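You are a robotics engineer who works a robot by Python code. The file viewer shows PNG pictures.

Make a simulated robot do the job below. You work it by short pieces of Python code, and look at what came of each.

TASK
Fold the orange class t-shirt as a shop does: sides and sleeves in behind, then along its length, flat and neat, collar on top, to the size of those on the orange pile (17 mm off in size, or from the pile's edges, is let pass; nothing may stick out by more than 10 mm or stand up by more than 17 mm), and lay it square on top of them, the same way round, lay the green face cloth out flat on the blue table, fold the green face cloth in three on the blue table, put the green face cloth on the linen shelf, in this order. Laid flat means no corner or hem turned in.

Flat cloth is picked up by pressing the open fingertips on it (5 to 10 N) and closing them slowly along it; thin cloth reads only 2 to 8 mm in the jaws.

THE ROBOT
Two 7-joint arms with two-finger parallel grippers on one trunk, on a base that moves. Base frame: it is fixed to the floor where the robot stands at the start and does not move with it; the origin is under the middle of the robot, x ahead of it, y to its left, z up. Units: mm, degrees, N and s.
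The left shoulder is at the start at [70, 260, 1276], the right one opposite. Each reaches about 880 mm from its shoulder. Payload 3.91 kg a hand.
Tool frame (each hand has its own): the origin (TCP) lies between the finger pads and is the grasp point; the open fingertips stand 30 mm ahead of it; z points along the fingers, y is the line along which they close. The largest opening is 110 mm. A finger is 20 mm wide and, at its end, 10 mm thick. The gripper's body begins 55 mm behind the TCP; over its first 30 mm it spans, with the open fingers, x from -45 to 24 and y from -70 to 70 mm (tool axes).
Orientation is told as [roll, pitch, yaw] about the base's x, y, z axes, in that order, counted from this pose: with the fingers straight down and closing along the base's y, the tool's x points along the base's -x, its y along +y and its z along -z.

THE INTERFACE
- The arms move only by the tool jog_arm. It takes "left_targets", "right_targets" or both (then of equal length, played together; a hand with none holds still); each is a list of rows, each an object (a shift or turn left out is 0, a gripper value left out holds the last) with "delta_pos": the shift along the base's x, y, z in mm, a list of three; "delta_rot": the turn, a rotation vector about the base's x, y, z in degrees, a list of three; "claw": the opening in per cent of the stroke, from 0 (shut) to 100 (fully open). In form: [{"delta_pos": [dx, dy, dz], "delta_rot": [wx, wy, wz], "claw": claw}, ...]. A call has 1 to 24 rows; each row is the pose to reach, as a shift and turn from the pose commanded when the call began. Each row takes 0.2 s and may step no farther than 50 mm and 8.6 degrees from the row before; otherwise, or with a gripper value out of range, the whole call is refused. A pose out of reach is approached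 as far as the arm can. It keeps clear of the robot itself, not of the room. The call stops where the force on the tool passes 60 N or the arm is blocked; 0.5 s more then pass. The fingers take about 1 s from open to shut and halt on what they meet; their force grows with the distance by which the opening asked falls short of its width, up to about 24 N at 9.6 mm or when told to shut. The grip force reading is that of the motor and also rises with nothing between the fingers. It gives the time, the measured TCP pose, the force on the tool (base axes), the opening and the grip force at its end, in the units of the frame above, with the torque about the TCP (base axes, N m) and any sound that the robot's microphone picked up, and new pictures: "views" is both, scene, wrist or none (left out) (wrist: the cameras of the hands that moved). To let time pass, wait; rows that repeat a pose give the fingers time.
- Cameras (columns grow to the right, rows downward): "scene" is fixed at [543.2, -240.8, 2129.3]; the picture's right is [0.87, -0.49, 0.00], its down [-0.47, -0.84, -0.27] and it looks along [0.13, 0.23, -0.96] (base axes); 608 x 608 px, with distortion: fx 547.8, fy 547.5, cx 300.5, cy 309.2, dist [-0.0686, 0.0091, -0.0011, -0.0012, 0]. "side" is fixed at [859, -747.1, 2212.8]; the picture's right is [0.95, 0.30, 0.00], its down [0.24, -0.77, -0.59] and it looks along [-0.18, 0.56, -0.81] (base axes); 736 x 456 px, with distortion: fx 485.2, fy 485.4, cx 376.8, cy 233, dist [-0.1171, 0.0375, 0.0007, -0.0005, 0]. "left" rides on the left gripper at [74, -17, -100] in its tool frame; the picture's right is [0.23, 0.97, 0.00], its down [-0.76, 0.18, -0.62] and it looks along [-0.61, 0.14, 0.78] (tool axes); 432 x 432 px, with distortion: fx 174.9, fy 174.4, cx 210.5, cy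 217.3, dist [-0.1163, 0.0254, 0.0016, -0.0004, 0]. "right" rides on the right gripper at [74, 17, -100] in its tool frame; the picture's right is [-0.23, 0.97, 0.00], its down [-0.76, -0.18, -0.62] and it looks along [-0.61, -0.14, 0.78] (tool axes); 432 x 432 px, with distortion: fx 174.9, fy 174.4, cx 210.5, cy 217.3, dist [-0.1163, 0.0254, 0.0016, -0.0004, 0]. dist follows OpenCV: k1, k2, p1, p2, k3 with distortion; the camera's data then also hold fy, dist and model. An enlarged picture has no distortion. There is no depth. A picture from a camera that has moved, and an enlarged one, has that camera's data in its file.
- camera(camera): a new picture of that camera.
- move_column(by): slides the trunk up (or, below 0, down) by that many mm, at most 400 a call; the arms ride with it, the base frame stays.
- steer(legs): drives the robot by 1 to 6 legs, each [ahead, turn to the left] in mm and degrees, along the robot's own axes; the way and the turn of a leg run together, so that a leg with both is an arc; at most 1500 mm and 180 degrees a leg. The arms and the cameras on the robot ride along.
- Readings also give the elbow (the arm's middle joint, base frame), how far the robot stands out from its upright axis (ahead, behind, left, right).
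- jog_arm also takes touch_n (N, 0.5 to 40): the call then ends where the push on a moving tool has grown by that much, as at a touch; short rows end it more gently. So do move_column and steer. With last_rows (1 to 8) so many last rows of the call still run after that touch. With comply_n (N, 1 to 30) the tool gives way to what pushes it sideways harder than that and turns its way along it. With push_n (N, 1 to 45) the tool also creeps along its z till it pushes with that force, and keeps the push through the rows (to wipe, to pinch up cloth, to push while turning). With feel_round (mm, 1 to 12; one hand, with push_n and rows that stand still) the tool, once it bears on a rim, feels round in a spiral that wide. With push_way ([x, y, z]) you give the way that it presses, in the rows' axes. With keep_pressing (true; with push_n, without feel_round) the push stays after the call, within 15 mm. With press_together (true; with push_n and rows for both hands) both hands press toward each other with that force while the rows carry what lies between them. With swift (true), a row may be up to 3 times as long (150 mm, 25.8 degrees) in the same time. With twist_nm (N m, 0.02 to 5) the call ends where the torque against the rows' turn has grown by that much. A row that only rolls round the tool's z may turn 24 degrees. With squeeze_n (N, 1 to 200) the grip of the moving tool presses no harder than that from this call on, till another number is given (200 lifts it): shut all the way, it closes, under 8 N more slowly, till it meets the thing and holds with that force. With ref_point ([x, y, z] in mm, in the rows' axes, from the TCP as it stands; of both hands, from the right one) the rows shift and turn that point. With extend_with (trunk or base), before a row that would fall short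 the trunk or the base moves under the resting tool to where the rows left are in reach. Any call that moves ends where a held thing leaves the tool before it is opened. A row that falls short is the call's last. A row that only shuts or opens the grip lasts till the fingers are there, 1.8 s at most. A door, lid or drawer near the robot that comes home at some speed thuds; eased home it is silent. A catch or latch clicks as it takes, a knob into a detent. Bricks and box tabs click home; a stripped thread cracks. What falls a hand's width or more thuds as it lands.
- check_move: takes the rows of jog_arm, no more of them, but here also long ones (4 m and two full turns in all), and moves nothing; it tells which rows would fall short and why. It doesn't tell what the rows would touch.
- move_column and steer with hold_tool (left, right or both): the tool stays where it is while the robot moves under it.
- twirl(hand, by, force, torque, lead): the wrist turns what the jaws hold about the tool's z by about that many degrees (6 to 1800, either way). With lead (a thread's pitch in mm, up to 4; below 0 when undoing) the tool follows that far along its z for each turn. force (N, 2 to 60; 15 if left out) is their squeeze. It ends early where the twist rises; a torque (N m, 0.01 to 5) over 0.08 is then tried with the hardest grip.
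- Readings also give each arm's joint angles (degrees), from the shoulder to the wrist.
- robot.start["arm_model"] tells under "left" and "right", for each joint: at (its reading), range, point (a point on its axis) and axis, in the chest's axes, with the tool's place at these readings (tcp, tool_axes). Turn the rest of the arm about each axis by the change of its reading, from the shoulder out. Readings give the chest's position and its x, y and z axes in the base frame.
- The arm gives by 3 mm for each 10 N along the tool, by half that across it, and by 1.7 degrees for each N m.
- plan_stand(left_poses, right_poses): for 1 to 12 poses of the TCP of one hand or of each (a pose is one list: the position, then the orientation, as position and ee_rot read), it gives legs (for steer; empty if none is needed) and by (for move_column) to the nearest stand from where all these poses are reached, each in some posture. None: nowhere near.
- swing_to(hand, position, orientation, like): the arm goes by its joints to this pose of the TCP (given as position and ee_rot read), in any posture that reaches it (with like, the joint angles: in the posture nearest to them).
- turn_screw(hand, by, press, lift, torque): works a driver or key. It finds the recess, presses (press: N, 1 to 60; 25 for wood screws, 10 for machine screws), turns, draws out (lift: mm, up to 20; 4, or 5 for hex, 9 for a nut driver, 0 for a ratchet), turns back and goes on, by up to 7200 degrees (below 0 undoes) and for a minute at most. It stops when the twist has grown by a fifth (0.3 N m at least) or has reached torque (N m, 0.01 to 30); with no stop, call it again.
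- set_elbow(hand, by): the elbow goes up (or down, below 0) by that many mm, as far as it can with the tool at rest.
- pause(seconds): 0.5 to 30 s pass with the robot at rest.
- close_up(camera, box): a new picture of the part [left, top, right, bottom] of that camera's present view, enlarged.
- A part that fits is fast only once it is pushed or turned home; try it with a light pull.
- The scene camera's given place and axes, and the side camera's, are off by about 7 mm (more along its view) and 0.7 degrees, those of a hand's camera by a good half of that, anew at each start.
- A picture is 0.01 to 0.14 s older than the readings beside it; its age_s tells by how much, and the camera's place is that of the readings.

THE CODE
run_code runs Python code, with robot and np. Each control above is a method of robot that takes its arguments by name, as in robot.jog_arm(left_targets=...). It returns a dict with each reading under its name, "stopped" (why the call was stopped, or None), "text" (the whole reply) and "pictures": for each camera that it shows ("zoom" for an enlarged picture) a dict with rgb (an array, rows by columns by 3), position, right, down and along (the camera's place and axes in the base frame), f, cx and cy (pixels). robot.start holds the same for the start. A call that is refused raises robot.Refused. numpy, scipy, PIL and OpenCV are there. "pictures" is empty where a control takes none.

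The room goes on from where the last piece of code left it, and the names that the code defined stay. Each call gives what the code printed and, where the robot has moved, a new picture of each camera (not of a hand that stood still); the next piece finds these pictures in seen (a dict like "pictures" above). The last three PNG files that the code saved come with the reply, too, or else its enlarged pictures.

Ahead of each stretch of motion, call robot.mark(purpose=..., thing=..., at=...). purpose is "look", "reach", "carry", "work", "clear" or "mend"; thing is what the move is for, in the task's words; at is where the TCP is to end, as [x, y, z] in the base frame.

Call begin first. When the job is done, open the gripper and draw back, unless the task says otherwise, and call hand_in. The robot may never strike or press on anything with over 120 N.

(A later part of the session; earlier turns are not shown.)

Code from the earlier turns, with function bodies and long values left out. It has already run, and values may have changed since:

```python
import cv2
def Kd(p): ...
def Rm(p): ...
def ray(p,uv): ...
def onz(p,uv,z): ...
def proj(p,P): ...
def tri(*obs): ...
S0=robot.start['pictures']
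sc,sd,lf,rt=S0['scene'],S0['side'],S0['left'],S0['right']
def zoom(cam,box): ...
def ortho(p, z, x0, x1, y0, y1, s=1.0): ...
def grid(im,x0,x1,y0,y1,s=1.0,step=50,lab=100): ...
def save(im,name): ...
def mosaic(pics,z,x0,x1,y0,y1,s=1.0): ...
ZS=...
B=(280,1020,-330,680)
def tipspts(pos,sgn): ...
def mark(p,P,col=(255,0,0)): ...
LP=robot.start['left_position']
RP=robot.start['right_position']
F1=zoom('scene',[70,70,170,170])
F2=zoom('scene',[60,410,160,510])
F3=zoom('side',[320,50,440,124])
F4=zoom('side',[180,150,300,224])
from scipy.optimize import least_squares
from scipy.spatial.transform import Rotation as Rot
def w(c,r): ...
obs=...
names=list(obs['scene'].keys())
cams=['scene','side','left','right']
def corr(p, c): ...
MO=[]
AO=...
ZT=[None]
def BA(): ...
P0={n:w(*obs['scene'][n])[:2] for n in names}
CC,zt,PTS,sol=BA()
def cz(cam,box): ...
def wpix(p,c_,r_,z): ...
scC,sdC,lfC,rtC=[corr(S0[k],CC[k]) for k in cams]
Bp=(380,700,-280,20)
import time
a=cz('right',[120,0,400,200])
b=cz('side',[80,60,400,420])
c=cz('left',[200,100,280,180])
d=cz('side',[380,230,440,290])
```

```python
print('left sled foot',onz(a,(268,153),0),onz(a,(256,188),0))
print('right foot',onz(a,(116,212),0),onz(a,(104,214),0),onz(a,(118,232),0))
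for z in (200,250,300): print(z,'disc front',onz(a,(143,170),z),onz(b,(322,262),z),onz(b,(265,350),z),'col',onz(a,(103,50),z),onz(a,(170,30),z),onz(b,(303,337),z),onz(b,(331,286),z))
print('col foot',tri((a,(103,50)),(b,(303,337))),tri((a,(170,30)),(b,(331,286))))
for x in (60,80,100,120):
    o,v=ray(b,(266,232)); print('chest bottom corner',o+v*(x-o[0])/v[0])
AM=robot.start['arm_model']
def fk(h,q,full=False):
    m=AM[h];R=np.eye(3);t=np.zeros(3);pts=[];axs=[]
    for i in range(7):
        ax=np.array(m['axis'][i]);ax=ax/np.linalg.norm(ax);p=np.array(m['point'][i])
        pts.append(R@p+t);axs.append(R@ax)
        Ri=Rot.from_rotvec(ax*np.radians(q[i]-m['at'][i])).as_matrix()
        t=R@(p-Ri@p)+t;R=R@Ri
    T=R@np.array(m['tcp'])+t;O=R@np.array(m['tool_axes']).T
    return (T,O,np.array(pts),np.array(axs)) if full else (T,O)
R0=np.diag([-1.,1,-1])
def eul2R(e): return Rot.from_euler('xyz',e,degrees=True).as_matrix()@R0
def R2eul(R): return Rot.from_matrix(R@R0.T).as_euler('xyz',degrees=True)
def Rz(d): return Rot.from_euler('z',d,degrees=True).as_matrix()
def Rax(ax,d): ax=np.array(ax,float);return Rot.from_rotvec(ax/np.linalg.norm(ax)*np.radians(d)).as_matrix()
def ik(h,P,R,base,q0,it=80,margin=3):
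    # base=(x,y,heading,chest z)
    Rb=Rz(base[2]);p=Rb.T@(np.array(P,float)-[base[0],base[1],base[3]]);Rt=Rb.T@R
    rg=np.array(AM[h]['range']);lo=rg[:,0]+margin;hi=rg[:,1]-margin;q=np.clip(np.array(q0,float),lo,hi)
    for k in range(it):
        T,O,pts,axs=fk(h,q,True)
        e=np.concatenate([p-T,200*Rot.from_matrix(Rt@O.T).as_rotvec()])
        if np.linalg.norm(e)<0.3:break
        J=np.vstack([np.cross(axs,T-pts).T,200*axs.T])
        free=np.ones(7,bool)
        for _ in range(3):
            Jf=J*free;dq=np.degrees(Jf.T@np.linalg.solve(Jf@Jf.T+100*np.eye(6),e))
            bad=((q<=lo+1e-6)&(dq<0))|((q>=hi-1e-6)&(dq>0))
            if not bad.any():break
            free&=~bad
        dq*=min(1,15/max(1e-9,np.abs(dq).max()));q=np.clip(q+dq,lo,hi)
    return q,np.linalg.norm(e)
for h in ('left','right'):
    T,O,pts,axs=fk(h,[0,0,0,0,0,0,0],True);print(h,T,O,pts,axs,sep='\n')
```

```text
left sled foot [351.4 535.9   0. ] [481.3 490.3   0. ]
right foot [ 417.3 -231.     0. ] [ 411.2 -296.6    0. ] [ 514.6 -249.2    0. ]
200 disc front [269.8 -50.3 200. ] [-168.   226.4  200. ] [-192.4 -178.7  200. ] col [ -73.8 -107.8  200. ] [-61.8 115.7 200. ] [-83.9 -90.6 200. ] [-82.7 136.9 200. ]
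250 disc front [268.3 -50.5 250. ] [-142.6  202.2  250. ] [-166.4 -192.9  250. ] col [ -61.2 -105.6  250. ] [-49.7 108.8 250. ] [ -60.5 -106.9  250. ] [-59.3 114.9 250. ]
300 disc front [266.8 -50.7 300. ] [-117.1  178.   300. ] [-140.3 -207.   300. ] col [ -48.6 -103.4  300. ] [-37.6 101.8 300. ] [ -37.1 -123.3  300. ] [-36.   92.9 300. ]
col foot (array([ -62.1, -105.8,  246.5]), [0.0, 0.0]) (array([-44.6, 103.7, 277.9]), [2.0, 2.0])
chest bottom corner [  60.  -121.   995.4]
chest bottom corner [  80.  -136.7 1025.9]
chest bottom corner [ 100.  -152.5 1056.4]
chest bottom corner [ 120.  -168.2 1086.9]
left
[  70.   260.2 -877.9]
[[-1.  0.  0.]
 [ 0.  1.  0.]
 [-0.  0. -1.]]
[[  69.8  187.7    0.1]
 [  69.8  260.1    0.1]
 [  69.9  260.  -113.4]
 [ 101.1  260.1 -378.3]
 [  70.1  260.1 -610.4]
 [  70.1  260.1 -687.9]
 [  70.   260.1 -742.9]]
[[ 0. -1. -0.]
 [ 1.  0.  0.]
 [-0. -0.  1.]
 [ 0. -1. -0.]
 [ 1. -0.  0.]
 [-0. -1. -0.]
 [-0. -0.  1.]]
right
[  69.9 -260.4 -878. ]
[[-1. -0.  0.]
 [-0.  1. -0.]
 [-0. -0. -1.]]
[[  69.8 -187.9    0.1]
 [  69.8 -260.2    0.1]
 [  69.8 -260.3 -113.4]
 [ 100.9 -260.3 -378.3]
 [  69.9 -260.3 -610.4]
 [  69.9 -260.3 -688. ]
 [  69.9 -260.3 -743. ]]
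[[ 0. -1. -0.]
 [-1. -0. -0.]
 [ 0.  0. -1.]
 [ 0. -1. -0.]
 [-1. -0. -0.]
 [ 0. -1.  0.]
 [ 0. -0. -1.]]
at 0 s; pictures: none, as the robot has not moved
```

```python
H=np.array([551,93.5,0]);av=np.array([0.128,0.992,0]);av/=np.linalg.norm(av);bv=np.array([av[1],-av[0],0]);ez=np.array([0,0,1.])
ZTAB=800.
def SP(s,t,h=0): return H+s*av+t*bv+ez*(ZTAB+h)
def tool(yaw,tiltdir=None,tilt=0):
    R=Rz(yaw)@R0
    if tilt: # body leans toward tiltdir
        R=Rax(np.cross(ez,tiltdir),tilt)@R
    return R
def tcp(tip,R): return np.array(tip)-30*R[:,2]
rng=np.random.default_rng(0)
def iks(h,P,R,base,n=12,q0=None):
    rg=np.array(AM[h]['range']);out=[]
    for k in range(n):
        q=q0 if (k==0 and q0 is not None) else rng.uniform(rg[:,0],rg[:,1])
        q,e=ik(h,P,R,base,q)
        if e<1:out.append(q)
    return out
def elbow(h,q,base):
    T,O,pts,axs=fk(h,q,True);return Rz(base[2])@pts[3]+[base[0],base[1],base[3]]
base=(170,220,0,1150)
for h,s,yaws in (('left',412,(-97.3,82.7)),('right',15,(82.7,-97.3))):
  for yaw in yaws:
    q=AM[h]['at']
    print(h,yaw)
    for nm,t,hh,d,tl in (('near',-92,0,bv,0),('nearup',85,190,bv,0),('nearlay',-85,15,-bv,30),('far',92,0,bv,0),('farup',-85,190,bv,0),('farlay',85,15,bv,30)):
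        R=tool(yaw,d,tl);P=tcp(SP(s,t,hh),R)
        q,e=ik(h,P,R,base,q,it=200);print('  ',nm,q,round(e,1),elbow(h,q,base))
```

```text
left -97.3
   near [  86.8  -20.   142.1   55.2   81.    73.1 -169. ] 260.7 [ 600.   368.6 1105.6]
   nearup [ 116.   -20.   144.    55.4   81.    71.9 -169. ] 190.7 [ 576.   367.8 1286.2]
   nearlay [  84.2  -20.   127.2   47.5   81.    59.2 -169. ] 329.5 [ 600.1  374.  1094.8]
   far [  82.5  -20.   110.8   30.6   81.    41.1 -169. ] 172.4 [ 600.7  378.  1091.3]
   farup [ 124.1  -20.   144.    83.1   81.    75.1 -169. ] 265.6 [ 553.5  367.8 1332.1]
   farlay [  90.9  -20.   139.1   43.8   81.    69.2 -169. ] 160.1 [ 602.6  369.8 1132.2]
left 82.7
   near [ 112.9  -19.8  144.   139.8   42.4  -15.9 -109.6] 0.0 [ 583.3  369.2 1267.8]
   nearup [136.6 -20.  144.  106.8  47.2  32.5 -85.1] 5.3 [ 506.5  367.8 1395.8]
   nearlay [ 106.2    0.   144.   141.    60.9  -36.7 -140.9] 64.7 [ 610.1  498.5 1231.9]
   far [111.6 -20.  144.  102.   42.7  11.5 -84.1] 5.7 [ 585.4  367.8 1260.2]
   farup [ 150.6  -20.   144.   141.    35.4   21.5 -110.1] 8.8 [ 439.3  367.8 1453. ]
   farlay [102.4 -12.2 144.   69.4  60.5  55.  -58.9] 0.0 [ 610.2  417.8 1205.6]
right 82.7
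   near [  94.6  -20.  -121.   141.   -81.   -21.2 -169. ] 101.9 [ 586.5  114.2 1161.8]
   nearup [ 124.7  -12.2 -113.5  141.   -81.   -12.4 -169. ] 195.1 [ 545.9   67.7 1347.1]
   nearlay [  99.3  -20.  -124.4  141.   -81.   -23.4 -169. ] 91.2 [ 584.9  113.2 1188.9]
   far [ 101.6  -20.  -144.   141.   -81.   -52.8 -169. ] 158.2 [ 587.   106.3 1195.9]
   farup [ 120.3  -12.   -80.6  141.   -81.    26.9 -169. ] 136.7 [ 551.4   68.1 1337.9]
   farlay [ 100.2  -12.3 -131.8  141.   -81.   -41.4 -169. ] 247.9 [ 602.4   63.2 1194.7]
right -97.3
   near [ 119.2  -15.3 -144.   139.7  -25.4  -17.   -43.6] 0.0 [ 566.5   77.1 1303.8]
   nearup [ 142.3    3.8 -144.   114.8  -28.1   31.5  -70.1] 0.1 [ 491.2  -47.2 1434.5]
   nearlay [ 100.9  -20.  -121.6  141.   -81.   -20.4  -11.1] 50.2 [ 583.2  114.  1199.5]
   far [  98.8   15.5 -115.7  107.3  -65.3    1.4  -82.5] 0.1 [ 609.5 -114.5 1193.7]
   farup [ 161.4   -9.  -144.   141.    -4.1   20.2  -47.2] 7.4 [ 381.6   36.7 1493.8]
   farlay [ 107.2    3.6 -144.    85.4  -37.5   50.8  -89. ] 0.1 [ 609.1  -45.5 1237.9]
at 0 s; pictures: none, as the robot has not moved
```

```python
import shutil,os
print(shutil.which('gcc'),shutil.which('cc'),shutil.which('g++'),os.cpu_count())
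try:
    import numba;print('numba')
except Exception as e: print(e)
def marg(h,q):
    rg=np.array(AM[h]['range']);return np.minimum(q-rg[:,0],rg[:,1]-q).min()
def ikm(h,P,R,base,q0,it=60):
    # ik with null-space pull to joint centres
    Rb=Rz(base[2]);p=Rb.T@(np.array(P,float)-[base[0],base[1],base[3]]);Rt=Rb.T@R
    rg=np.array(AM[h]['range']);lo=rg[:,0]+1;hi=rg[:,1]-1;q=np.clip(np.array(q0,float),lo,hi)
    for k in range(it):
        T,O,pts,axs=fk(h,q,True)
        e=np.concatenate([p-T,200*Rot.from_matrix(Rt@O.T).as_rotvec()])
        J=np.vstack([np.cross(axs,T-pts).T,200*axs.T])
        Jp=J.T@np.linalg.inv(J@J.T+100*np.eye(6))
        g=8*(np.exp(-(q-lo)/20)-np.exp(-(hi-q)/20))*(k<it-8)
        dq=np.degrees(Jp@e)+(np.eye(7)-Jp@J)@g
        dq*=min(1,15/max(1e-9,np.abs(dq).max()));q=np.clip(q+dq,lo,hi)
    T,O=fk(h,q);e=np.concatenate([p-T,200*Rot.from_matrix(Rt@O.T).as_rotvec()])
    return q,np.linalg.norm(e)
t0=time.time()
for base in [(130,240,0,1250),(130,240,0,1350)]:
 print(base)
 for h,s,yaws in (('left',412,(-97.3,82.7)),('right',15,(82.7,-97.3))):
  for yaw in yaws:
    q=np.array([20,20,0,80,0,-90,0.])
    print(h,yaw)
    for nm,t,hh,d,tl in (('near',-92,0,bv,0),('nearup',85,190,bv,0),('nearlay',-85,15,-bv,30),('far',92,0,bv,0),('farup',-85,190,bv,0),('farlay',85,15,bv,30)):
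        R=tool(yaw,d,tl);P=tcp(SP(s,t,hh),R)
        q,e=ikm(h,P,R,base,q);print('  ',nm,q,round(e,1),elbow(h,q,base))
print(time.time()-t0)
```

```text
None None None 2
No module named 'numba'
(130, 240, 0, 1250)
left -97.3
   near [   1.5    6.1   -4.9  123.3   10.9 -114.  -101.6] 51.8 [241.  537.6 874.5]
   nearup [  43.4    1.7   -4.4  103.8    5.  -114.   -98. ] 159.2 [482.3 509.  996.5]
   nearlay [ -12.4   11.   -14.9  135.9   46.5  -92.  -124.4] 0.0 [149.1 564.6 879.4]
   far [  27.3    2.4   -8.2   86.    14.8 -113.5 -104.8] 0.0 [400.6 511.6 928. ]
   farup [  47.7   31.   -30.1  143.    38.6 -114.   -90.3] 341.0 [ 463.7  681.8 1046.3]
   farlay [  45.1    0.6   -9.5   51.8    9.5 -114.  -102. ] 62.5 [ 489.5  498.8 1004.6]
left 82.7
   near [   2.3   11.   -11.1  123.2   20.  -114.    77. ] 53.0 [245.6 566.7 879.1]
   nearup [  43.5    2.5   -5.5  103.7    6.6 -114.    81.4] 159.3 [482.6 513.3 997.1]
   nearlay [-12.6  10.1 -13.9 135.8  45.4 -92.1  55.4] 0.0 [147.9 559.3 878.7]
   far [  27.5    3.1   -9.8   85.8   18.3 -113.6   73.2] 0.0 [401.8 515.  928.9]
   farup [  49.3   33.9  -34.5  143.    43.  -114.    90.4] 336.1 [ 462.1  696.7 1058.5]
   farlay [  45.5    1.2  -13.    51.1   15.3 -114.    73.5] 63.4 [ 491.1  501.3 1006.6]
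right 82.7
   near [   3.2    6.5  -37.1  125.8   12.5 -114.   -56. ] 53.2 [245.4 -44.8 874. ]
   nearup [  41.4   -4.6  -18.4  113.9    9.5 -114.   -69.8] 197.9 [471.   20.1 987.4]
   nearlay [  14.3   24.9  -65.1  134.4  -16.5 -109.8   -0.3] 0.0 [ 300.1 -154.   909.3]
   far [  22.4   -1.6  -21.6   94.5   14.9 -114.   -75.5] 13.5 [370.5   1.6 911.7]
   farup [  58.9   12.6  -57.9  143.    46.5 -114.   -43.2] 335.4 [ 529.3  -76.9 1070.3]
   farlay [  36.5   -8.    -8.7   67.7   12.  -114.   -81.4] 96.7 [446.9  37.2 967.6]
right -97.3
   near [   6.6   10.5  -43.8  125.8   21.4 -114.   123. ] 54.2 [265.6 -68.1 879.3]
   nearup [  41.8   -3.7  -19.7  114.    11.2 -114.   109.8] 198.4 [472.8  14.5 988.5]
   nearlay [   5.9   20.3  -52.3  134.4  -28.8 -109.6  171. ] 27.2 [ 256.3 -128.5  890.6]
   far [  22.4   -1.5  -21.8   94.5   15.3 -114.   104.4] 13.6 [370.8   1.2 911.8]
   farup [  58.2   12.1  -56.8  143.    45.3 -114.   136.5] 336.9 [ 527.9  -73.9 1066.8]
   farlay [  36.6   -7.7   -9.6   67.6   13.3 -114.    97.7] 97.1 [447.5  35.6 967.8]
(130, 240, 0, 1350)
left -97.3
   near [  -3.8   -0.5    3.   108.7   -1.  -104.9  -99.4] 0.0 [205.7 498.5 970.5]
   nearup [  32.1    1.4   -4.2   96.9    5.4 -114.   -98.7] 72.3 [ 427.2  506.9 1046.1]
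   nearlay [-17.6  13.6   2.  118.9 -37.1 -65.8 -52.8] 0.0 [118.2 590.3 990.4]
   far [ 26.7  -0.    7.7  67.8 -39.2 -95.5 -65.1] 0.0 [ 397.5  504.  1026. ]
   farup [  14.5   -3.7    6.8  135.8   -6.1 -114.  -100. ] 172.7 [324.4 479.1 992. ]
   farlay [ 52.9  -1.2  -3.4  15.8  -2.7 -98.6 -92.1] 0.0 [ 520.4  490.3 1146.9]
left 82.7
   near [  -2.6    7.7  -11.1  108.1   27.1 -105.6   68. ] 0.0 [213.2 544.8 973.3]
   nearup [  32.2    2.2   -5.7   96.9    7.8 -114.    80.3] 72.5 [ 427.7  511.8 1046.7]
   nearlay [-17.8   8.2   7.1 118.8 -39.2 -66.7 121.8] 0.0 [115.  558.1 984.6]
   far [ 25.5  -0.4   5.6  69.8 -27.9 -95.8 105.6] 0.0 [ 391.   500.7 1022.1]
   farup [  14.2    0.     2.8  135.8   -0.8 -114.    80.3] 172.8 [322.9 501.7 990.9]
   farlay [ 53.1  -1.4  -3.7  15.4  -1.  -98.4  86.5] 0.0 [ 521.   489.1 1147.9]
right 82.7
   near [  -4.9    4.   -30.2  111.     3.9 -104.9  -56.1] 0.0 [194.4 -31.2 970.6]
   nearup [  28.1   -3.4  -19.   105.5    8.7 -114.   -70.7] 94.3 [ 403.6   11.9 1031.4]
   nearlay [ 28.6  28.3 -90.  118.3 -18.5 -93.8  24.9] 0.0 [ 366.2 -172.3 1044.6]
   far [ 17.8  -5.  -11.9  80.8  -6.6 -99.3 -63.3] 0.0 [ 343.7   19.2 1001. ]
   farup [  18.7    5.5  -41.1  139.5   18.4 -114.   -53.1] 181.0 [343.1 -36.5 998.9]
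   farlay [  36.4   -9.2   -6.5   47.    14.8 -113.5  -86.3] 0.0 [ 446.1   43.4 1068.2]
right -97.3
   near [   0.2    9.8  -43.1  110.5   27.9 -105.6  113.8] 0.0 [223.5 -63.8 973.7]
   nearup [  28.5   -2.4  -20.5  105.5   11.  -114.   108.5] 94.7 [ 405.6    6.5 1032.2]
   nearlay [  49.9   17.5 -135.4  116.9   56.6  -95.8  171. ] 5.0 [ 466.7 -113.5 1096.7]
   far [ 19.5  -3.3 -23.1  79.1  29.4 -99.5  91.1] 0.0 [ 352.5   13.5 1004.1]
   farup [  35.4   18.2  -67.   139.1   47.4 -114.   129.5] 168.7 [ 422.9 -111.5 1056.8]
   farlay [  37.5   -9.   -10.6   44.7   25.7 -113.5   85. ] 0.0 [ 450.9   44.5 1072.8]
0.5862441062927246
at 0 s; pictures: none, as the robot has not moved
```

```python
t0=time.time()
seeds=[np.array(x,float) for x in ([150,2,145,65,60,60,-90],[90,40,90,100,60,0,-90],[60,60,60,100,50,-30,-60],[20,20,0,80,0,-90,0.])]
for dz in (-520,-420,-320,-220,-120):
    print('dz',dz)
    for dy in (360,260,160,60):
        row=[]
        for dx in (250,330,410,490,570,650):
            best=None
            for sd_ in seeds:
                q,e=ikm('left',[dx,dy,dz],tool(0),(0,0,0,0),sd_,it=40)
                if e<1 and q[2]>30:
                    m=marg('left',np.r_[q[:6],0])
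                    if best is None or m>best[0]:best=(m,q)
            row.append('   --      ' if best is None else '%2d(%4d,%3d)'%(best[0],best[1][6],best[1][2]))
        print('  dy',dy,' '.join(row))
print(time.time()-t0)
```

```text
dz -520
  dy 360    --          --        2(-166,116)  7(-157,121) 13(-140,113)    --      
  dy 260    --          --          --          --        2(-136,118)  6(-132,140)
  dy 160    --          --          --          --          --          --      
  dy 60    --          --          --          --          --          --      
dz -420
  dy 360    --          --          --        5(-168,124)  9(-152,116) 20(-134,119)
  dy 260    --          --          --          --          --        9(-129,120)
  dy 160    --          --          --          --          --        2(-101, 97)
  dy 60    --          --          --          --          --        3(-103,132)
dz -320
  dy 360    --          --          --          --        7(-160,119) 16(-142,121)
  dy 260    --          --          --          --          --        5(-136,124)
  dy 160    --          --          --          --          --          --      
  dy 60    --          --          --          --          --          --      
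dz -220
  dy 360    --          --          --          --        7(-163,120) 15(-145,125)
  dy 260    --          --          --          --          --        6(-138,128)
  dy 160    --          --          --          --          --          --      
  dy 60    --          --          --          --          --          --      
dz -120
  dy 360    --          --          --          --        9(-161,122) 13(-142,131)
  dy 260    --          --          --          --          --        9(-134,134)
  dy 160    --          --          --          --          --        2(-121,138)
  dy 60    --          --          --          --          --          --      
3.738595724105835
at 0 s; pictures: none, as the robot has not moved
```

```python
t0=time.time()
def allsol(h,P,R,base,n=24,free7=False):
    rg=np.array(AM[h]['range']);out=[]
    for k in range(n):
        q=rng.uniform(rg[:,0],rg[:,1]);q[6]=rng.uniform(-100,100)
        q,e=ik(h,P,R,base,q,it=40,margin=2)
        if e<1:out.append(q)
    return np.array(out)
for dz in (-550,-450,-350,-250,-150,-50):
    print('dz',dz)
    for dy in (360,260,160,60):
        row=[]
        for dx in (300,380,460,540,620):
            S=allsol('left',[dx,dy,dz],tool(60),(0,0,0,0),n=16)
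            if len(S)==0: row.append('      --       ');continue
            m=[marg('left',np.r_[q[:6],0]) for q in S]
            row.append('%2d[%4d..%4d] '%(max(m),S[:,2].min(),S[:,2].max()))
        print('  dy%4d'%dy,' '.join(row))
print(time.time()-t0)
```

```text
dz -550
  dy 360 26[ -84..  68]  33[-113.. 144]  33[-126.. 144]  23[-144.. 136]  29[-145.. 142] 
  dy 260 14[-145..  36]  22[-145..   4]  26[-105.. 144]  26[-145..   5]  28[-129.. 122] 
  dy 160 24[-122.. -68]  20[-144..  -1]  28[-115..   0]  19[ -49..   9]  19[-145..  14] 
  dy  60 15[-144..  -4]  23[-145..  -2]  20[-144.. -13]  17[-145.. -14]   7[ -20..  -4] 
dz -450
  dy 360 16[-107.. 111]  20[-145.. -95]   3[-143.. 145]  24[-145..-108]  17[-145.. 145] 
  dy 260 13[-142..-128]  13[-133..-133]   2[-144..-144]  20[-144.. 145]  13[-145.. 143] 
  dy 160 14[-145..-108]        --         5[ -95.. -91]   4[-145..   3]  18[-145..   4] 
  dy  60  3[-110..-109]  19[-144..-127]  23[-145.. -30]  16[-109.. -19]  14[-145..  98] 
dz -350
  dy 360  2[   4..  15]   8[-138.. 145]   9[-105.. 126]  20[-126..  95]  13[-138.. 124] 
  dy 260       --         2[-144..-100]  12[-110..-110]  10[-106.. 145]  19[-145.. 145] 
  dy 160  2[-144..-131]   8[-139..-108]   5[-141..-141]   2[-144..-144]   2[-145..-144] 
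  dy  60       --        10[-108..-108]   3[-143..-143]   2[-145..-144]  11[-135.. -15] 
dz -250
  dy 360       --         3[-108..  57]  16[-130.. 145]  16[-130..  45]   9[ 112.. 145] 
  dy 260       --         2[  49..  49]   2[-145..-144]  16[-135..-102]  19[-126.. 131] 
  dy 160       --         9[-139.. -98]  18[-145.. -98]   9[-137..-100]  18[-142..-128] 
  dy  60       --         9[-137..-137]        --         7[-145.. -99]  19[-144..-127] 
dz -150
  dy 360       --         8[  13.. 145]   5[-142.. 122]  14[-132.. 144]   9[-145.. 145] 
  dy 260       --         5[-144..  48]   2[-104..  56]        --         2[ 121.. 121] 
  dy 160       --         9[-123.. -90]  21[-142.. -98]   2[-144..-104]   2[-144..-144] 
  dy  60       --        18[-130.. -90]  23[-114..-114]        --        14[-143..-123] 
dz -50
  dy 360       --         8[-145.. 137]   7[-139.. 122]   9[-135.. 127]   2[ 124.. 124] 
  dy 260       --         2[  50..  50]   4[-144..  65]   2[ 140.. 140]   2[-145.. 128] 
  dy 160       --         5[-141.. -89]        --         7[-115..-110]   6[-144.. 143] 
  dy  60  8[-123.. -72]  23[-142..-100]  28[-118..-118]   2[-107..-107]   8[-145..-131] 
13.966516494750977
at 0 s; pictures: none, as the robot has not moved
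```

```python
def RxA(a):
    c,s=np.cos(a),np.sin(a);o=np.ones_like(a);z=0*a
    return np.stack([np.stack([o,z,z],-1),np.stack([z,c,-s],-1),np.stack([z,s,c],-1)],-2)
def RyA(a):
    c,s=np.cos(a),np.sin(a);o=np.ones_like(a);z=0*a
    return np.stack([np.stack([c,z,s],-1),np.stack([z,o,z],-1),np.stack([-s,z,c],-1)],-2)
def RzA(a):
    c,s=np.cos(a),np.sin(a);o=np.ones_like(a);z=0*a
    return np.stack([np.stack([c,-s,z],-1),np.stack([s,c,z],-1),np.stack([z,z,o],-1)],-2)
J6=np.radians(np.linspace(-115,115,93));J7=np.radians(np.arange(-180,180,2.5))
_A6,_A7=np.meshgrid(J6,J7,indexing='ij')
_G=RzA(-_A7)@RyA(_A6)
_u=np.array([31.2,-378.3]);_f=np.array([-31.,-232.1])
_j4=np.radians(np.linspace(16,150,300))
_vx=_u[0]*np.cos(_j4)+_u[1]*np.sin(_j4)+_f[0];_vz=-_u[0]*np.sin(_j4)+_u[1]*np.cos(_j4)+_f[1];_L=np.hypot(_vx,_vz)
def manifold(h,P,R,base,lim=True):
    Rb=Rz(base[2]);p=Rb.T@(np.array(P,float)-[base[0],base[1],base[3]]);Rt=Rb.T@R
    sg=1 if h=='left' else -1
    M=np.diag([1.,sg,1]);p=M@p;Rt=M@Rt@M
    D=p-190*Rt[:,2]-[69.8,260.1,0];T=Rt@R0
    Dl=T.T@D
    def ev(G):
        d=np.einsum('...ji,j->...i',G,Dl)+[0,0,77.5];L=np.linalg.norm(d,axis=-1)
        j4=np.interp(-L,-_L,_j4,left=np.nan,right=np.nan);return d,j4,d[...,0]-np.interp(j4,_j4,_vx)
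    d,j4,f=ev(_G);a6=[];a7=[]
    m=f[:-1]*f[1:]<0;tt=f[:-1][m]/(f[:-1][m]-f[1:][m]);a6.append(_A6[:-1][m]+tt*(J6[1]-J6[0]));a7.append(_A7[:-1][m])
    f2=np.roll(f,-1,1);m=f*f2<0;tt=f[m]/(f[m]-f2[m]);a6.append(_A6[m]);a7.append(_A7[m]+tt*(J7[1]-J7[0]))
    a6=np.concatenate(a6);a7=np.concatenate(a7)
    G=RzA(-a7)@RyA(a6);d,j4,f=ev(G);ok=np.isfinite(j4);G,d,j4,a6,a7=G[ok],d[ok],j4[ok],a6[ok],a7[ok]
    if len(j4)==0:return np.zeros((0,7))
    vz=np.interp(j4,_j4,_vz)
    j5=np.arctan2(0*vz,vz);j5=np.arctan2(d[:,1],d[:,2])-j5;j5=(j5+np.pi)%(2*np.pi)-np.pi
    U=T@G@RxA(-j5)@RyA(j4)
    e=Rot.from_matrix(U).as_euler('YXZ',degrees=True)
    w_=lambda x:(x+180)%360-180
    Q1=np.c_[-e[:,0],e[:,1],e[:,2],np.degrees(np.c_[j4,j5,a6,a7])]
    Q2=Q1.copy();Q2[:,0]=w_(Q1[:,0]+180);Q2[:,1]=w_(180-Q1[:,1]);Q2[:,2]=w_(Q1[:,2]+180)
    Q=np.vstack([Q1,Q2]);Q[:,6]=w_(Q[:,6])
    if h=='right': Q=Q*SGR
    if lim:
        rg=np.array(AM[h]['range']);Q=Q[((Q>=rg[:,0])&(Q<=rg[:,1])).all(1)]
    return Q
SGR=np.array([1,1,-1,1,1,1,-1])
for h in('left','right'):
    T,O=fk(h,AM[h]['at']);Q=manifold(h,T,O,(0,0,0,0));i=np.abs(Q-AM[h]['at']).sum(1).argmin();print(len(Q),Q[i],AM[h]['at'],fk(h,Q[0])[0]-T)
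def margs(h,Q,j7=True):
    rg=np.array(AM[h]['range']);m=np.minimum(Q-rg[:,0],rg[:,1]-Q);return m.min(1) if j7 else m[:,:6].min(1)
for dz in (-550,-450,-350,-250,-150,-50):
    print('dz',dz)
    for dy in (460,360,260,160,60):
        row=[]
        for dx in (300,380,460,540,620,680):
            Q=manifold('left',[dx,dy,dz],tool(60),(0,0,0,0));s=''
            for fam in (Q[:,2]<-60,(Q[:,2]>=-60)&(Q[:,2]<=40),Q[:,2]>40):
                s+='%3s'%('%d'%margs('left',Q[fam],False).max() if fam.any() else '.')
            row.append(s)
        print('  dy%4d'%dy,' | '.join(row))
```

```text
3 [ 150.9    2.2  145.9   66.3   81.8   75.6 -130. ] [150.43, 2.26, 145.44, 65.56, 83.7, 75.3, -128.39] [-0.1 -0.1  0.3]
5 [144.8  15.2  87.5 122.4 -68.8  52.5 151.1] [146.45, 15.33, -89.89, 122.46, -66.06, 52.81, -150.82] [-332.8 -353.2  202.5]
dz -550
  dy 460  30 27 20 |  26 19 20 |  31 20 21 |  34 33 26 |   . 20  . |   .  .  .
  dy 360  33 16  9 |  32 15 13 |  33 17 11 |  23 27 15 |   7 34 11 |   .  .  .
  dy 260  27 17  1 |  30 15  . |  30 17  1 |  31 25  5 |  19 30 17 |   .  .  .
  dy 160  24 16  . |  27 15  . |  28 17  . |  29 22  . |  11 23 11 |   .  .  .
  dy  60  22 15  . |  26 16  . |  25 16  . |  20 19  . |   .  9  . |   .  .  .
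dz -450
  dy 460  19  . 19 |  14  . 21 |  15  2 20 |  16  8 22 |  26 27 22 |   .  .  .
  dy 360  12  .  4 |  26  .  8 |  24  . 10 |  27  5 12 |  17 18 18 |   . 30  .
  dy 260  13  .  . |  20  .  . |  26  .  . |  26  4  2 |  25 15  8 |   4 28  4
  dy 160  10  .  . |  23  .  . |  24  .  . |  25  5  . |  25 18  1 |   . 20  .
  dy  60  19  .  . |  21  .  . |  25  2  . |  23  8  . |  13 15  . |   .  .  .
dz -350
  dy 460   .  .  . |  18 11 21 |  20  5 19 |  10  . 20 |  17  2 22 |   . 23  .
  dy 360   2  1  2 |  14  2  6 |  19  .  9 |  22  . 10 |  21  . 15 |  16 17 18
  dy 260   .  .  . |   .  .  . |  20  .  . |  22  .  1 |  22  .  5 |  16 12 13
  dy 160   2  .  . |  11  .  . |  23  .  . |  23  .  . |  22  .  . |  18 17 10
  dy  60   .  .  . |  24  .  . |  23  .  . |  24  .  . |  18  2  . |   . 11  .
dz -250
  dy 460   1  5  5 |   3 18 19 |  11 15 18 |  12  8 20 |   7  . 20 |   . 14  2
  dy 360   .  .  . |   9  .  8 |  15  9  7 |  16  3 10 |  17  . 14 |   7  . 16
  dy 260   .  .  . |   5  .  . |  21  .  0 |  19  .  1 |  19  .  5 |  15  . 11
  dy 160   .  .  . |   9  .  . |  19  .  . |  22  .  . |  21  .  . |  15  .  5
  dy  60   5  .  . |  19  .  . |  25  .  . |  24  .  . |  19  .  . |   2  9  .
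dz -150
  dy 460   .  4  5 |   . 17 18 |   4 15 19 |   0  9 20 |   8  . 17 |   .  .  .
  dy 360   .  .  . |   8  .  8 |   8 10 10 |  12  0  9 |  13  . 15 |   6  .  9
  dy 260   .  .  . |   5  .  5 |  16  .  4 |  16  .  . |  14  .  5 |   7  . 10
  dy 160   .  .  . |   8  .  . |  21  .  . |  21  .  . |  16  .  . |   9  .  6
  dy  60   5  .  . |  18  .  . |  28  .  . |  24  .  . |  17  .  . |   .  .  .
dz -50
  dy 460   .  .  . |   . 11 17 |   0 11 19 |   .  . 22 |   .  . 12 |   .  .  .
  dy 360   .  0  1 |   .  4  1 |   7  5  7 |   9  . 11 |   .  . 13 |   .  .  .
  dy 260   .  .  . |   .  .  . |  17  .  1 |  15  .  2 |  10  .  9 |   .  .  .
  dy 160   1  .  . |  14  .  . |  23  .  . |  19  .  . |  13  .  2 |   .  .  .
  dy  60   .  .  . |  23  .  . |  26  .  . |  22  .  . |  12  .  . |   .  .  .
at 0 s; pictures: none, as the robot has not moved
```

```python
SGR=np.ones(7)
def fam(h,Q): return Q[(Q[:,2]>60)&(Q[:,0]>50)] if h=='left' else Q[(Q[:,2]<-55)]
def bestm(h,P,R,base):
    Q=fam(h,manifold(h,P,R,base))
    if len(Q)==0:return -1,None
    m=margs(h,Q);i=m.argmax();return m[i],Q[i]
def tuckposes(tl=25):
    out=[]
    for h,s,yaw in (('left',412,82.7),('right',15,-97.3)):
        for nm,t,hh,d,tt in (('near',-92,0,bv,0),('nearup',85,195,bv,0),('nearlay',-85,12,-bv,tl),('far',92,0,bv,0),('farup',-85,195,bv,10),('farlay',85,12,bv,tl)):
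            R=tool(yaw,d,tt);out.append((h,nm,tcp(SP(s,t,hh),R),R))
    return out
TP=tuckposes();res=[];t0=time.time()
for bx in (80,120,160,200):
  for by in (60,110,160):
    for hd in (-12,0,12):
      for bz in (1230,1300,1370):
        base=(bx,by,hd,bz);ms=[]
        for h,nm,P,R in TP:
            m,q=bestm(h,P,R,base);ms.append(m)
        res.append((min(ms),np.sum(np.minimum(ms,12)),base,np.round(ms)))
res.sort(key=lambda r:(-r[0],-r[1]))
for r in res[:15]:print(r)
print(time.time()-t0)
```

```text
(np.float64(2.820218730728314), np.float64(118.55978018205083), (200, 60, 0, 1300), array([21., 16.,  6., 18., 15., 19.,  6., 16.,  3., 15., 11.,  8.]))
(np.float64(2.8185327546561183), np.float64(127.3536784207326), (200, 110, 0, 1370), array([14., 12.,  3., 15.,  5., 18., 15., 21., 14., 21., 15., 11.]))
(np.float64(2.7203628035444183), np.float64(116.86728606480399), (200, 110, 0, 1300), array([15., 11.,  4., 13.,  5., 18., 10., 21.,  3., 21., 15., 17.]))
(np.float64(2.717077101993297), np.float64(124.34643461968184), (160, 110, 0, 1300), array([15., 11.,  3., 14., 10., 14., 14., 22.,  5., 20., 18., 11.]))
(np.float64(2.0520921581084863), np.float64(114.11270104175392), (160, 60, 0, 1300), array([20., 18.,  8., 20., 19.,  6.,  8., 16.,  5., 14., 13.,  2.]))
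(np.float64(1.6863297695916444), np.float64(124.68769016785731), (200, 60, 0, 1370), array([20., 17.,  6., 20., 20., 13., 15., 15., 14., 15.,  9.,  2.]))
(-1, np.float64(125.22119550871304), (160, 60, 12, 1370), array([12.,  9., 16., 18.,  9., -1., 18., 23., 13., 26., 19., 19.]))
(-1, np.float64(121.76534440353632), (120, 160, -12, 1300), array([19., 18.,  6., 20., 13., 16., 14., 13., 14.,  9., 16., -1.]))
(-1, np.float64(120.56546566110248), (200, 160, -12, 1370), array([18., 14., 10., 17.,  4., 22., 14., 16., 19., 15., 13., -1.]))
(-1, np.float64(120.55604068400801), (200, 60, 12, 1370), array([12.,  8., 15., 13.,  8., -1., 15., 26., 11., 26., 19., 24.]))
(-1, np.float64(118.0), (120, 110, 0, 1370), array([14., 14., 18., 20., 12., -1., 18., 20., 20., 16., 20., -1.]))
(-1, np.float64(117.77767513892749), (120, 60, 12, 1300), array([11., 11., 14., 20.,  8., -1., 19., 25.,  4., 25., 23., 19.]))
(-1, np.float64(117.72194394648297), (80, 110, 0, 1300), array([14., 16., 15., 21., 12., -1., 17., 19., 12., 15., 21., -1.]))
(-1, np.float64(117.12867647878794), (160, 60, 0, 1370), array([20., 18., 11., 22., 18., -1., 16., 15., 17., 12., 12., -1.]))
(-1, np.float64(116.51657456696717), (160, 60, 0, 1230), array([21., 17.,  8., 18., 18., 16.,  7., 16., -1., 15., 15.,  7.]))
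1.1163711547851562
at 0 s; pictures: none, as the robot has not moved
```

```python
def show(h,nm,P,R,base,famonly=True):
    Q=manifold(h,P,R,base)
    if famonly:Q=fam(h,Q)
    if len(Q)==0: print('  ',h,nm,'none');return
    m=margs(h,Q);i=m.argmax();print('  ',h,nm,'m%.0f'%m[i],np.round(Q[i]).astype(int).tolist(),'j7 range',int(Q[:,6].min()),int(Q[:,6].max()),'elb',np.round(elbow(h,Q[i],base)))
pa=np.array([np.cos(np.radians(4.5)),np.sin(np.radians(4.5)),0]);pb=np.array([-pa[1],pa[0],0]);PF=np.array([641,-129,860.])
for base in [(140,90,0,1330),(140,90,15,1330),(190,80,10,1330)]:
    print(base)
    for h,t in (('left',68),('right',-68)):
        for yaw in (-7.3,172.7):
            R=tool(yaw);show(h,'pinch %d'%yaw,tcp(SP(216,t),R),R,base);show(h,'  up',tcp(SP(400,t,260),R),R,base)
for base in [(140,90,-20,1330),(140,90,-35,1330),(190,60,-20,1330),(190,60,-35,1330)]:
    print(base)
    for h,t in (('left',68),('right',-68)):
        for yaw in (94.5,274.5):
            R=tool(yaw);show(h,'over %d'%yaw,tcp(PF-220*pa+t*pb+240*ez,R),R,base)
            R=tool(yaw,pa,25);show(h,'  lay',tcp(PF-20*pa+t*pb+15*ez,R),R,base)
```

```text
(140, 90, 0, 1330)
   left pinch -7 none
   left   up m2 [122, -4, 143, 101, 36, 23, 170] j7 range 170 171 elb [ 543.  340. 1512.]
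   left pinch 172 none
   left   up m13 [117, -10, 132, 100, 50, 20, -5] j7 range -10 5 elb [ 555.  309. 1483.]
   right pinch -7 none
   right   up none
   right pinch 172 none
   right   up none
(140, 90, 15, 1330)
   left pinch -7 none
   left   up m1 [113, -22, 135, 81, 58, 26, -170] j7 range -171 -168 elb [ 500.  329. 1448.]
   left pinch 172 none
   left   up m3 [116, -19, 144, 82, 48, 30, 5] j7 range 4 11 elb [ 494.  343. 1467.]
   right pinch -7 m2 [50, -20, -72, 46, -82, -48, 169] j7 range -171 171 elb [ 497.   79. 1117.]
   right   up none
   right pinch 172 m3 [53, -20, -79, 47, -81, -41, -8] j7 range -20 12 elb [ 504.   81. 1127.]
   right   up none
(190, 80, 10, 1330)
   left pinch -7 none
   left   up none
   left pinch 172 none
   left   up m6 [120, -17, 141, 101, 45, 21, -8] j7 range -7 -2 elb [ 554.  318. 1495.]
   right pinch -7 none
   right   up none
   right pinch 172 none
   right   up none
(140, 90, -20, 1330)
   left over 94 none
   left   lay none
   left over 274 none
   left   lay none
   right over 94 m6 [132, 19, -134, 138, -44, 9, 82] j7 range 82 85 elb [ 351. -371. 1558.]
   right   lay none
   right over 274 m6 [132, 19, -134, 138, -44, 9, -98] j7 range -97 -95 elb [ 351. -371. 1558.]
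   right   lay none
(140, 90, -35, 1330)
   left over 94 none
   left   lay m2 [92, -20, 145, 80, 61, 20, -18] j7 range -17 -15 elb [ 577.  -39. 1321.]
   left over 274 none
   left   lay m2 [92, -20, 145, 80, 61, 20, 162] j7 range 162 165 elb [ 577.  -39. 1321.]
   right over 94 m21 [123, 8, -120, 123, -53, 15, 72] j7 range 69 75 elb [ 299. -373. 1522.]
   right   lay none
   right over 274 m21 [123, 8, -120, 123, -53, 15, -108] j7 range -110 -105 elb [ 299. -373. 1522.]
   right   lay none
(190, 60, -20, 1330)
   left over 94 none
   left   lay none
   left over 274 none
   left   lay none
   right over 94 none
   right   lay m11 [83, -12, -134, 49, -73, 38, 35] j7 range 26 47 elb [ 539. -240. 1266.]
   right over 274 none
   right   lay m11 [83, -12, -134, 49, -73, 38, -145] j7 range -153 -132 elb [ 539. -240. 1266.]
(190, 60, -35, 1330)
   left over 94 none
   left   lay none
   left over 274 none
   left   lay none
   right over 94 m7 [141, -6, -140, 134, -21, 10, 82] j7 range 82 82 elb [ 340. -293. 1605.]
   right   lay none
   right over 274 m7 [141, -6, -140, 134, -21, 10, -98] j7 range -97 -97 elb [ 340. -293. 1605.]
   right   lay none
at 0 s; pictures: none, as the robot has not moved
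```

```python
def fam(h,Q): return Q[(Q[:,2]<-45)]
def bestm(h,P,R,base,j7=False):
    Q=fam(h,manifold(h,P,R,base))
    if len(Q)==0:return -1,None
    m=margs(h,Q,j7);i=m.argmax();return m[i],Q[i]
F1P=[];PLP=[]
for h,t in (('left',68),('right',-68)):
    R=tool(-7.3);F1P+=[(h,'p',tcp(SP(216,t),R),R),(h,'up',tcp(SP(300,t,260),R),R)]
    R=tool(94.5,pa,10);PLP+=[(h,'over',tcp(PF-220*pa+t*pb+240*ez,R),R)]
    R=tool(94.5,pa,25);PLP+=[(h,'lay',tcp(PF-20*pa+t*pb+15*ez,R),R)]
def score(poses,bx,by,hds,bzs):
    best=(-99,)
    for hd in hds:
        for bz in bzs:
            ms=[bestm(h,P,R,(bx,by,hd,bz))[0] for h,nm,P,R in poses]
            sc_=min(ms)+0.02*np.sum(np.minimum(ms,15))
            if sc_>best[0]:best=(round(sc_,1),hd,bz,int(min(ms)))
    return best
for bx in (60,110,160,210):
    for by in (0,60,120,180,240,300):
        print(bx,by,'tuck',score(TP,bx,by,(-10,0,10,20,30,40),(1230,1300,1370)),'F1',score(F1P,bx,by,(-10,0,10,20,30,40),(1230,1300,1370)),'pile',score(PLP,bx,by,(-50,-40,-30,-20,-10,0),(1230,1300,1370)))
```

```text
60 0 tuck (np.float64(1.3), 30, 1300, -1) F1 (np.float64(-0.4), -10, 1370, -1) pile (np.float64(-0.1), -20, 1230, -1)
60 60 tuck (np.float64(1.6), 30, 1370, -1) F1 (np.float64(-0.4), -10, 1300, -1) pile (np.float64(-0.1), -30, 1230, -1)
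60 120 tuck (np.float64(1.9), 10, 1230, -1) F1 (np.float64(0.7), 20, 1230, 0) pile (np.float64(-0.1), -40, 1230, -1)
60 180 tuck (np.float64(2.0), 10, 1230, -1) F1 (np.float64(-0.2), 10, 1230, -1) pile (np.float64(-0.1), -40, 1230, -1)
60 240 tuck (np.float64(2.1), 10, 1230, -1) F1 (np.float64(3.3), 10, 1230, 2) pile (np.float64(-0.2), -40, 1230, -1)
60 300 tuck (np.float64(2.0), -10, 1300, -1) F1 (np.float64(8.9), 0, 1230, 7) pile (np.float64(-0.4), -50, 1230, -1)
110 0 tuck (np.float64(1.6), 30, 1370, -1) F1 (np.float64(-0.4), -10, 1370, -1) pile (np.float64(7.9), -10, 1230, 6)
110 60 tuck (np.float64(2.0), 10, 1300, -1) F1 (np.float64(-0.3), 20, 1230, -1) pile (np.float64(-0.1), -30, 1230, -1)
110 120 tuck (np.float64(2.1), 10, 1300, -1) F1 (np.float64(4.1), 20, 1300, 3) pile (np.float64(-0.1), -40, 1230, -1)
110 180 tuck (np.float64(2.3), 10, 1370, -1) F1 (np.float64(5.7), 20, 1230, 4) pile (np.float64(-0.1), -40, 1230, -1)
110 240 tuck (np.float64(2.3), 0, 1300, -1) F1 (np.float64(12.1), 10, 1230, 11) pile (np.float64(-0.1), -50, 1300, -1)
110 300 tuck (np.float64(2.0), 0, 1300, -1) F1 (np.float64(10.2), 0, 1230, 9) pile (np.float64(-0.2), -50, 1370, -1)
160 0 tuck (np.float64(1.9), 10, 1370, -1) F1 (np.float64(-0.3), 30, 1230, -1) pile (np.float64(4.6), -10, 1230, 3)
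160 60 tuck (np.float64(2.3), 10, 1370, -1) F1 (np.float64(5.6), 30, 1300, 4) pile (np.float64(3.4), -10, 1230, 2)
160 120 tuck (np.float64(3.8), 0, 1300, 0) F1 (np.float64(6.5), 30, 1230, 5) pile (np.float64(1.7), -10, 1230, 1)
160 180 tuck (np.float64(2.2), 10, 1370, -1) F1 (np.float64(12.7), 20, 1230, 11) pile (np.float64(2.1), -20, 1230, 1)
160 240 tuck (np.float64(4.9), -10, 1300, 1) F1 (np.float64(11.1), 10, 1230, 10) pile (np.float64(-0.1), -50, 1230, -1)
160 300 tuck (np.float64(2.2), 0, 1370, -1) F1 (np.float64(9.0), 10, 1230, 7) pile (np.float64(-0.1), -50, 1230, -1)
210 0 tuck (np.float64(2.1), 20, 1370, -1) F1 (np.float64(6.3), 40, 1300, 5) pile (np.float64(4.0), -20, 1230, 3)
210 60 tuck (np.float64(6.2), 0, 1370, 3) F1 (np.float64(6.5), 40, 1230, 5) pile (np.float64(2.9), -20, 1230, 1)
210 120 tuck (np.float64(2.2), 0, 1370, -1) F1 (np.float64(12.2), 30, 1230, 11) pile (np.float64(3.9), -20, 1230, 3)
210 180 tuck (np.float64(4.4), -10, 1370, 1) F1 (np.float64(10.1), 20, 1230, 9) pile (np.float64(4.3), -30, 1230, 3)
210 240 tuck (np.float64(8.0), 0, 1370, 4) F1 (np.float64(8.7), 10, 1230, 7) pile (np.float64(-0.1), -50, 1230, -1)
210 300 tuck (np.float64(4.0), 0, 1370, 0) F1 (np.float64(10.9), 10, 1230, 9) pile (np.float64(-0.1), -50, 1230, -1)
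at 0 s; pictures: none, as the robot has not moved
```

```python
def tuckposes2():
    out=[]
    for h,s,yaw in (('left',412,82.7),('right',15,-97.3)):
        for nm,t,hh,d,tt in (('near',-92,0,bv,0),('nmid',0,100,bv,0),('nearup',85,195,bv,0),('nearlay',-80,12,-bv,0),('far',92,0,bv,0),('fmid',0,100,bv,10),('farup',-85,195,bv,15),('farlay',80,12,bv,10)):
            R=tool(yaw,d,tt);out.append((h,nm,tcp(SP(s,t,hh),R),R))
    return out
TP=tuckposes2()
PLP=[]
for h,t in (('left',68),('right',-68)):
    R=tool(94.5,pa,20);PLP+=[(h,'over',tcp(PF-220*pa+t*pb+240*ez,R),R),(h,'mid',tcp(PF-120*pa+t*pb+130*ez,R),R),(h,'lay',tcp(PF-20*pa+t*pb+15*ez,R),R)]
F1P=[]
for h,t in (('left',68),('right',-68)):
    R=tool(-7.3);F1P+=[(h,'p',tcp(SP(216,t),R),R),(h,'up',tcp(SP(216,t,260),R),R)]
for bx in (110,150,190,230):
    for by in (60,120,180,240):
        print(bx,by,'tuck',score(TP,bx,by,(-10,0,10,20,30),(1230,1280,1330,1380))[1:],'F1',score(F1P,bx,by,(-10,0,10,20,30,40),(1230,1300,1370))[1:],'pile',score(PLP,bx,by,(-50,-40,-30,-20,-10,0),(1160,1230,1300,1370))[1:])
for base in [(170,140,10,1300),(170,140,10,1350),(190,160,5,1330)]:
    print(base)
    for h,nm,P,R in TP: 
        m,q=bestm(h,P,R,base);print('   ',h,nm,round(m),None if q is None else np.round(q).astype(int).tolist())
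```

```text
110 60 tuck (10, 1230, 6) F1 (20, 1230, 5) pile (-10, 1160, 11)
110 120 tuck (0, 1330, 13) F1 (20, 1230, 12) pile (-10, 1160, 0)
110 180 tuck (0, 1380, 15) F1 (10, 1300, 11) pile (-30, 1300, -1)
110 240 tuck (0, 1330, 19) F1 (10, 1230, 12) pile (-40, 1370, -1)
150 60 tuck (10, 1330, 13) F1 (30, 1230, 10) pile (-10, 1160, 15)
150 120 tuck (10, 1330, 15) F1 (20, 1370, 12) pile (-20, 1230, 11)
150 180 tuck (0, 1380, 18) F1 (20, 1230, 10) pile (-20, 1160, 7)
150 240 tuck (0, 1380, 19) F1 (10, 1230, 15) pile (-30, 1300, -1)
190 60 tuck (10, 1380, 14) F1 (30, 1370, 12) pile (-20, 1160, 16)
190 120 tuck (10, 1380, 13) F1 (20, 1370, 9) pile (-20, 1160, 15)
190 180 tuck (0, 1380, 12) F1 (20, 1230, 13) pile (-20, 1160, 9)
190 240 tuck (-10, 1380, 7) F1 (10, 1370, 10) pile (-30, 1160, 0)
230 60 tuck (10, 1380, 13) F1 (30, 1300, 8) pile (-30, 1160, 11)
230 120 tuck (10, 1330, 7) F1 (30, 1230, 12) pile (-30, 1160, 15)
230 180 tuck (0, 1330, 4) F1 (20, 1300, 11) pile (-30, 1230, 13)
230 240 tuck (0, 1380, 5) F1 (10, 1230, 9) pile (-30, 1160, 8)
(170, 140, 10, 1300)
    left near 26 [76, 44, -116, 110, -58, -21, -135]
    left nmid 24 [96, 36, -123, 105, -60, -3, -130]
    left nearup 21 [107, 26, -126, 91, -62, 15, -134]
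    left nearlay 23 [83, 41, -124, 110, -54, -18, -132]
    left far 28 [80, 22, -119, 69, -56, 2, -147]
    left fmid 21 [96, 29, -126, 95, -63, 10, -133]
    left farup 15 [111, 36, -128, 117, -69, 17, -123]
    left farlay 20 [82, 16, -124, 59, -64, 16, -150]
    right near 20 [77, -2, -127, 119, -63, -29, -45]
    right nmid 22 [97, 6, -125, 122, -57, -11, -52]
    right nearup 25 [109, 14, -120, 115, -59, 6, -65]
    right nearlay 17 [82, -2, -130, 120, -58, -26, -45]
    right far 26 [80, 13, -120, 94, -58, -12, -82]
    right fmid 24 [95, 12, -123, 116, -54, 0, -62]
    right farup 3 [87, 14, -90, 133, -81, 7, -42]
    right farlay 25 [83, 13, -122, 91, -55, 2, -85]
(170, 140, 10, 1350)
    left near 29 [70, 42, -118, 102, -52, -22, -141]
    left nmid 24 [87, 35, -119, 99, -60, -7, -135]
    left nearup 22 [100, 26, -123, 88, -62, 10, -136]
    left nearlay 30 [72, 41, -116, 102, -54, -21, -140]
    left far 29 [74, 19, -118, 59, -54, 2, -152]
    left fmid 20 [90, 27, -127, 90, -60, 7, -135]
    left farup 12 [100, 38, -122, 113, -72, 10, -125]
    left farlay 23 [75, 12, -124, 48, -61, 16, -155]
    right near 21 [68, 2, -125, 110, -63, -32, -55]
    right nmid 20 [89, 6, -127, 116, -57, -16, -58]
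    right nearup 24 [102, 14, -121, 112, -60, 0, -68]
    right nearlay 21 [71, 2, -126, 111, -61, -30, -55]
    right far 26 [72, 13, -117, 86, -58, -15, -90]
    right fmid 26 [86, 13, -120, 110, -58, -5, -68]
    right farup 14 [88, 12, -104, 129, -70, 0, -47]
    right farlay 27 [74, 13, -118, 83, -57, -1, -92]
(190, 160, 5, 1330)
    left near 27 [71, 48, -120, 114, -53, -28, -132]
    left nmid 24 [91, 41, -123, 112, -59, -11, -125]
    left nearup 20 [106, 33, -127, 102, -60, 7, -126]
    left nearlay 25 [68, 49, -111, 114, -59, -27, -132]
    left far 30 [76, 29, -117, 78, -54, -5, -142]
    left fmid 21 [92, 36, -126, 103, -62, 2, -127]
    left farup 11 [103, 45, -121, 126, -73, 9, -115]
    left farlay 24 [79, 24, -123, 70, -60, 8, -142]
    right near 19 [70, -1, -126, 115, -65, -32, -52]
    right nmid 21 [92, 3, -126, 120, -57, -15, -56]
    right nearup 25 [105, 10, -122, 115, -58, 2, -67]
    right nearlay 19 [73, -1, -126, 116, -65, -30, -52]
    right far 27 [76, 10, -120, 90, -57, -14, -88]
    right fmid 24 [87, 10, -118, 113, -60, -4, -68]
    right farup -1 None
    right farlay 26 [78, 10, -121, 87, -56, 0, -90]
at 0 s; pictures: none, as the robot has not moved
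```

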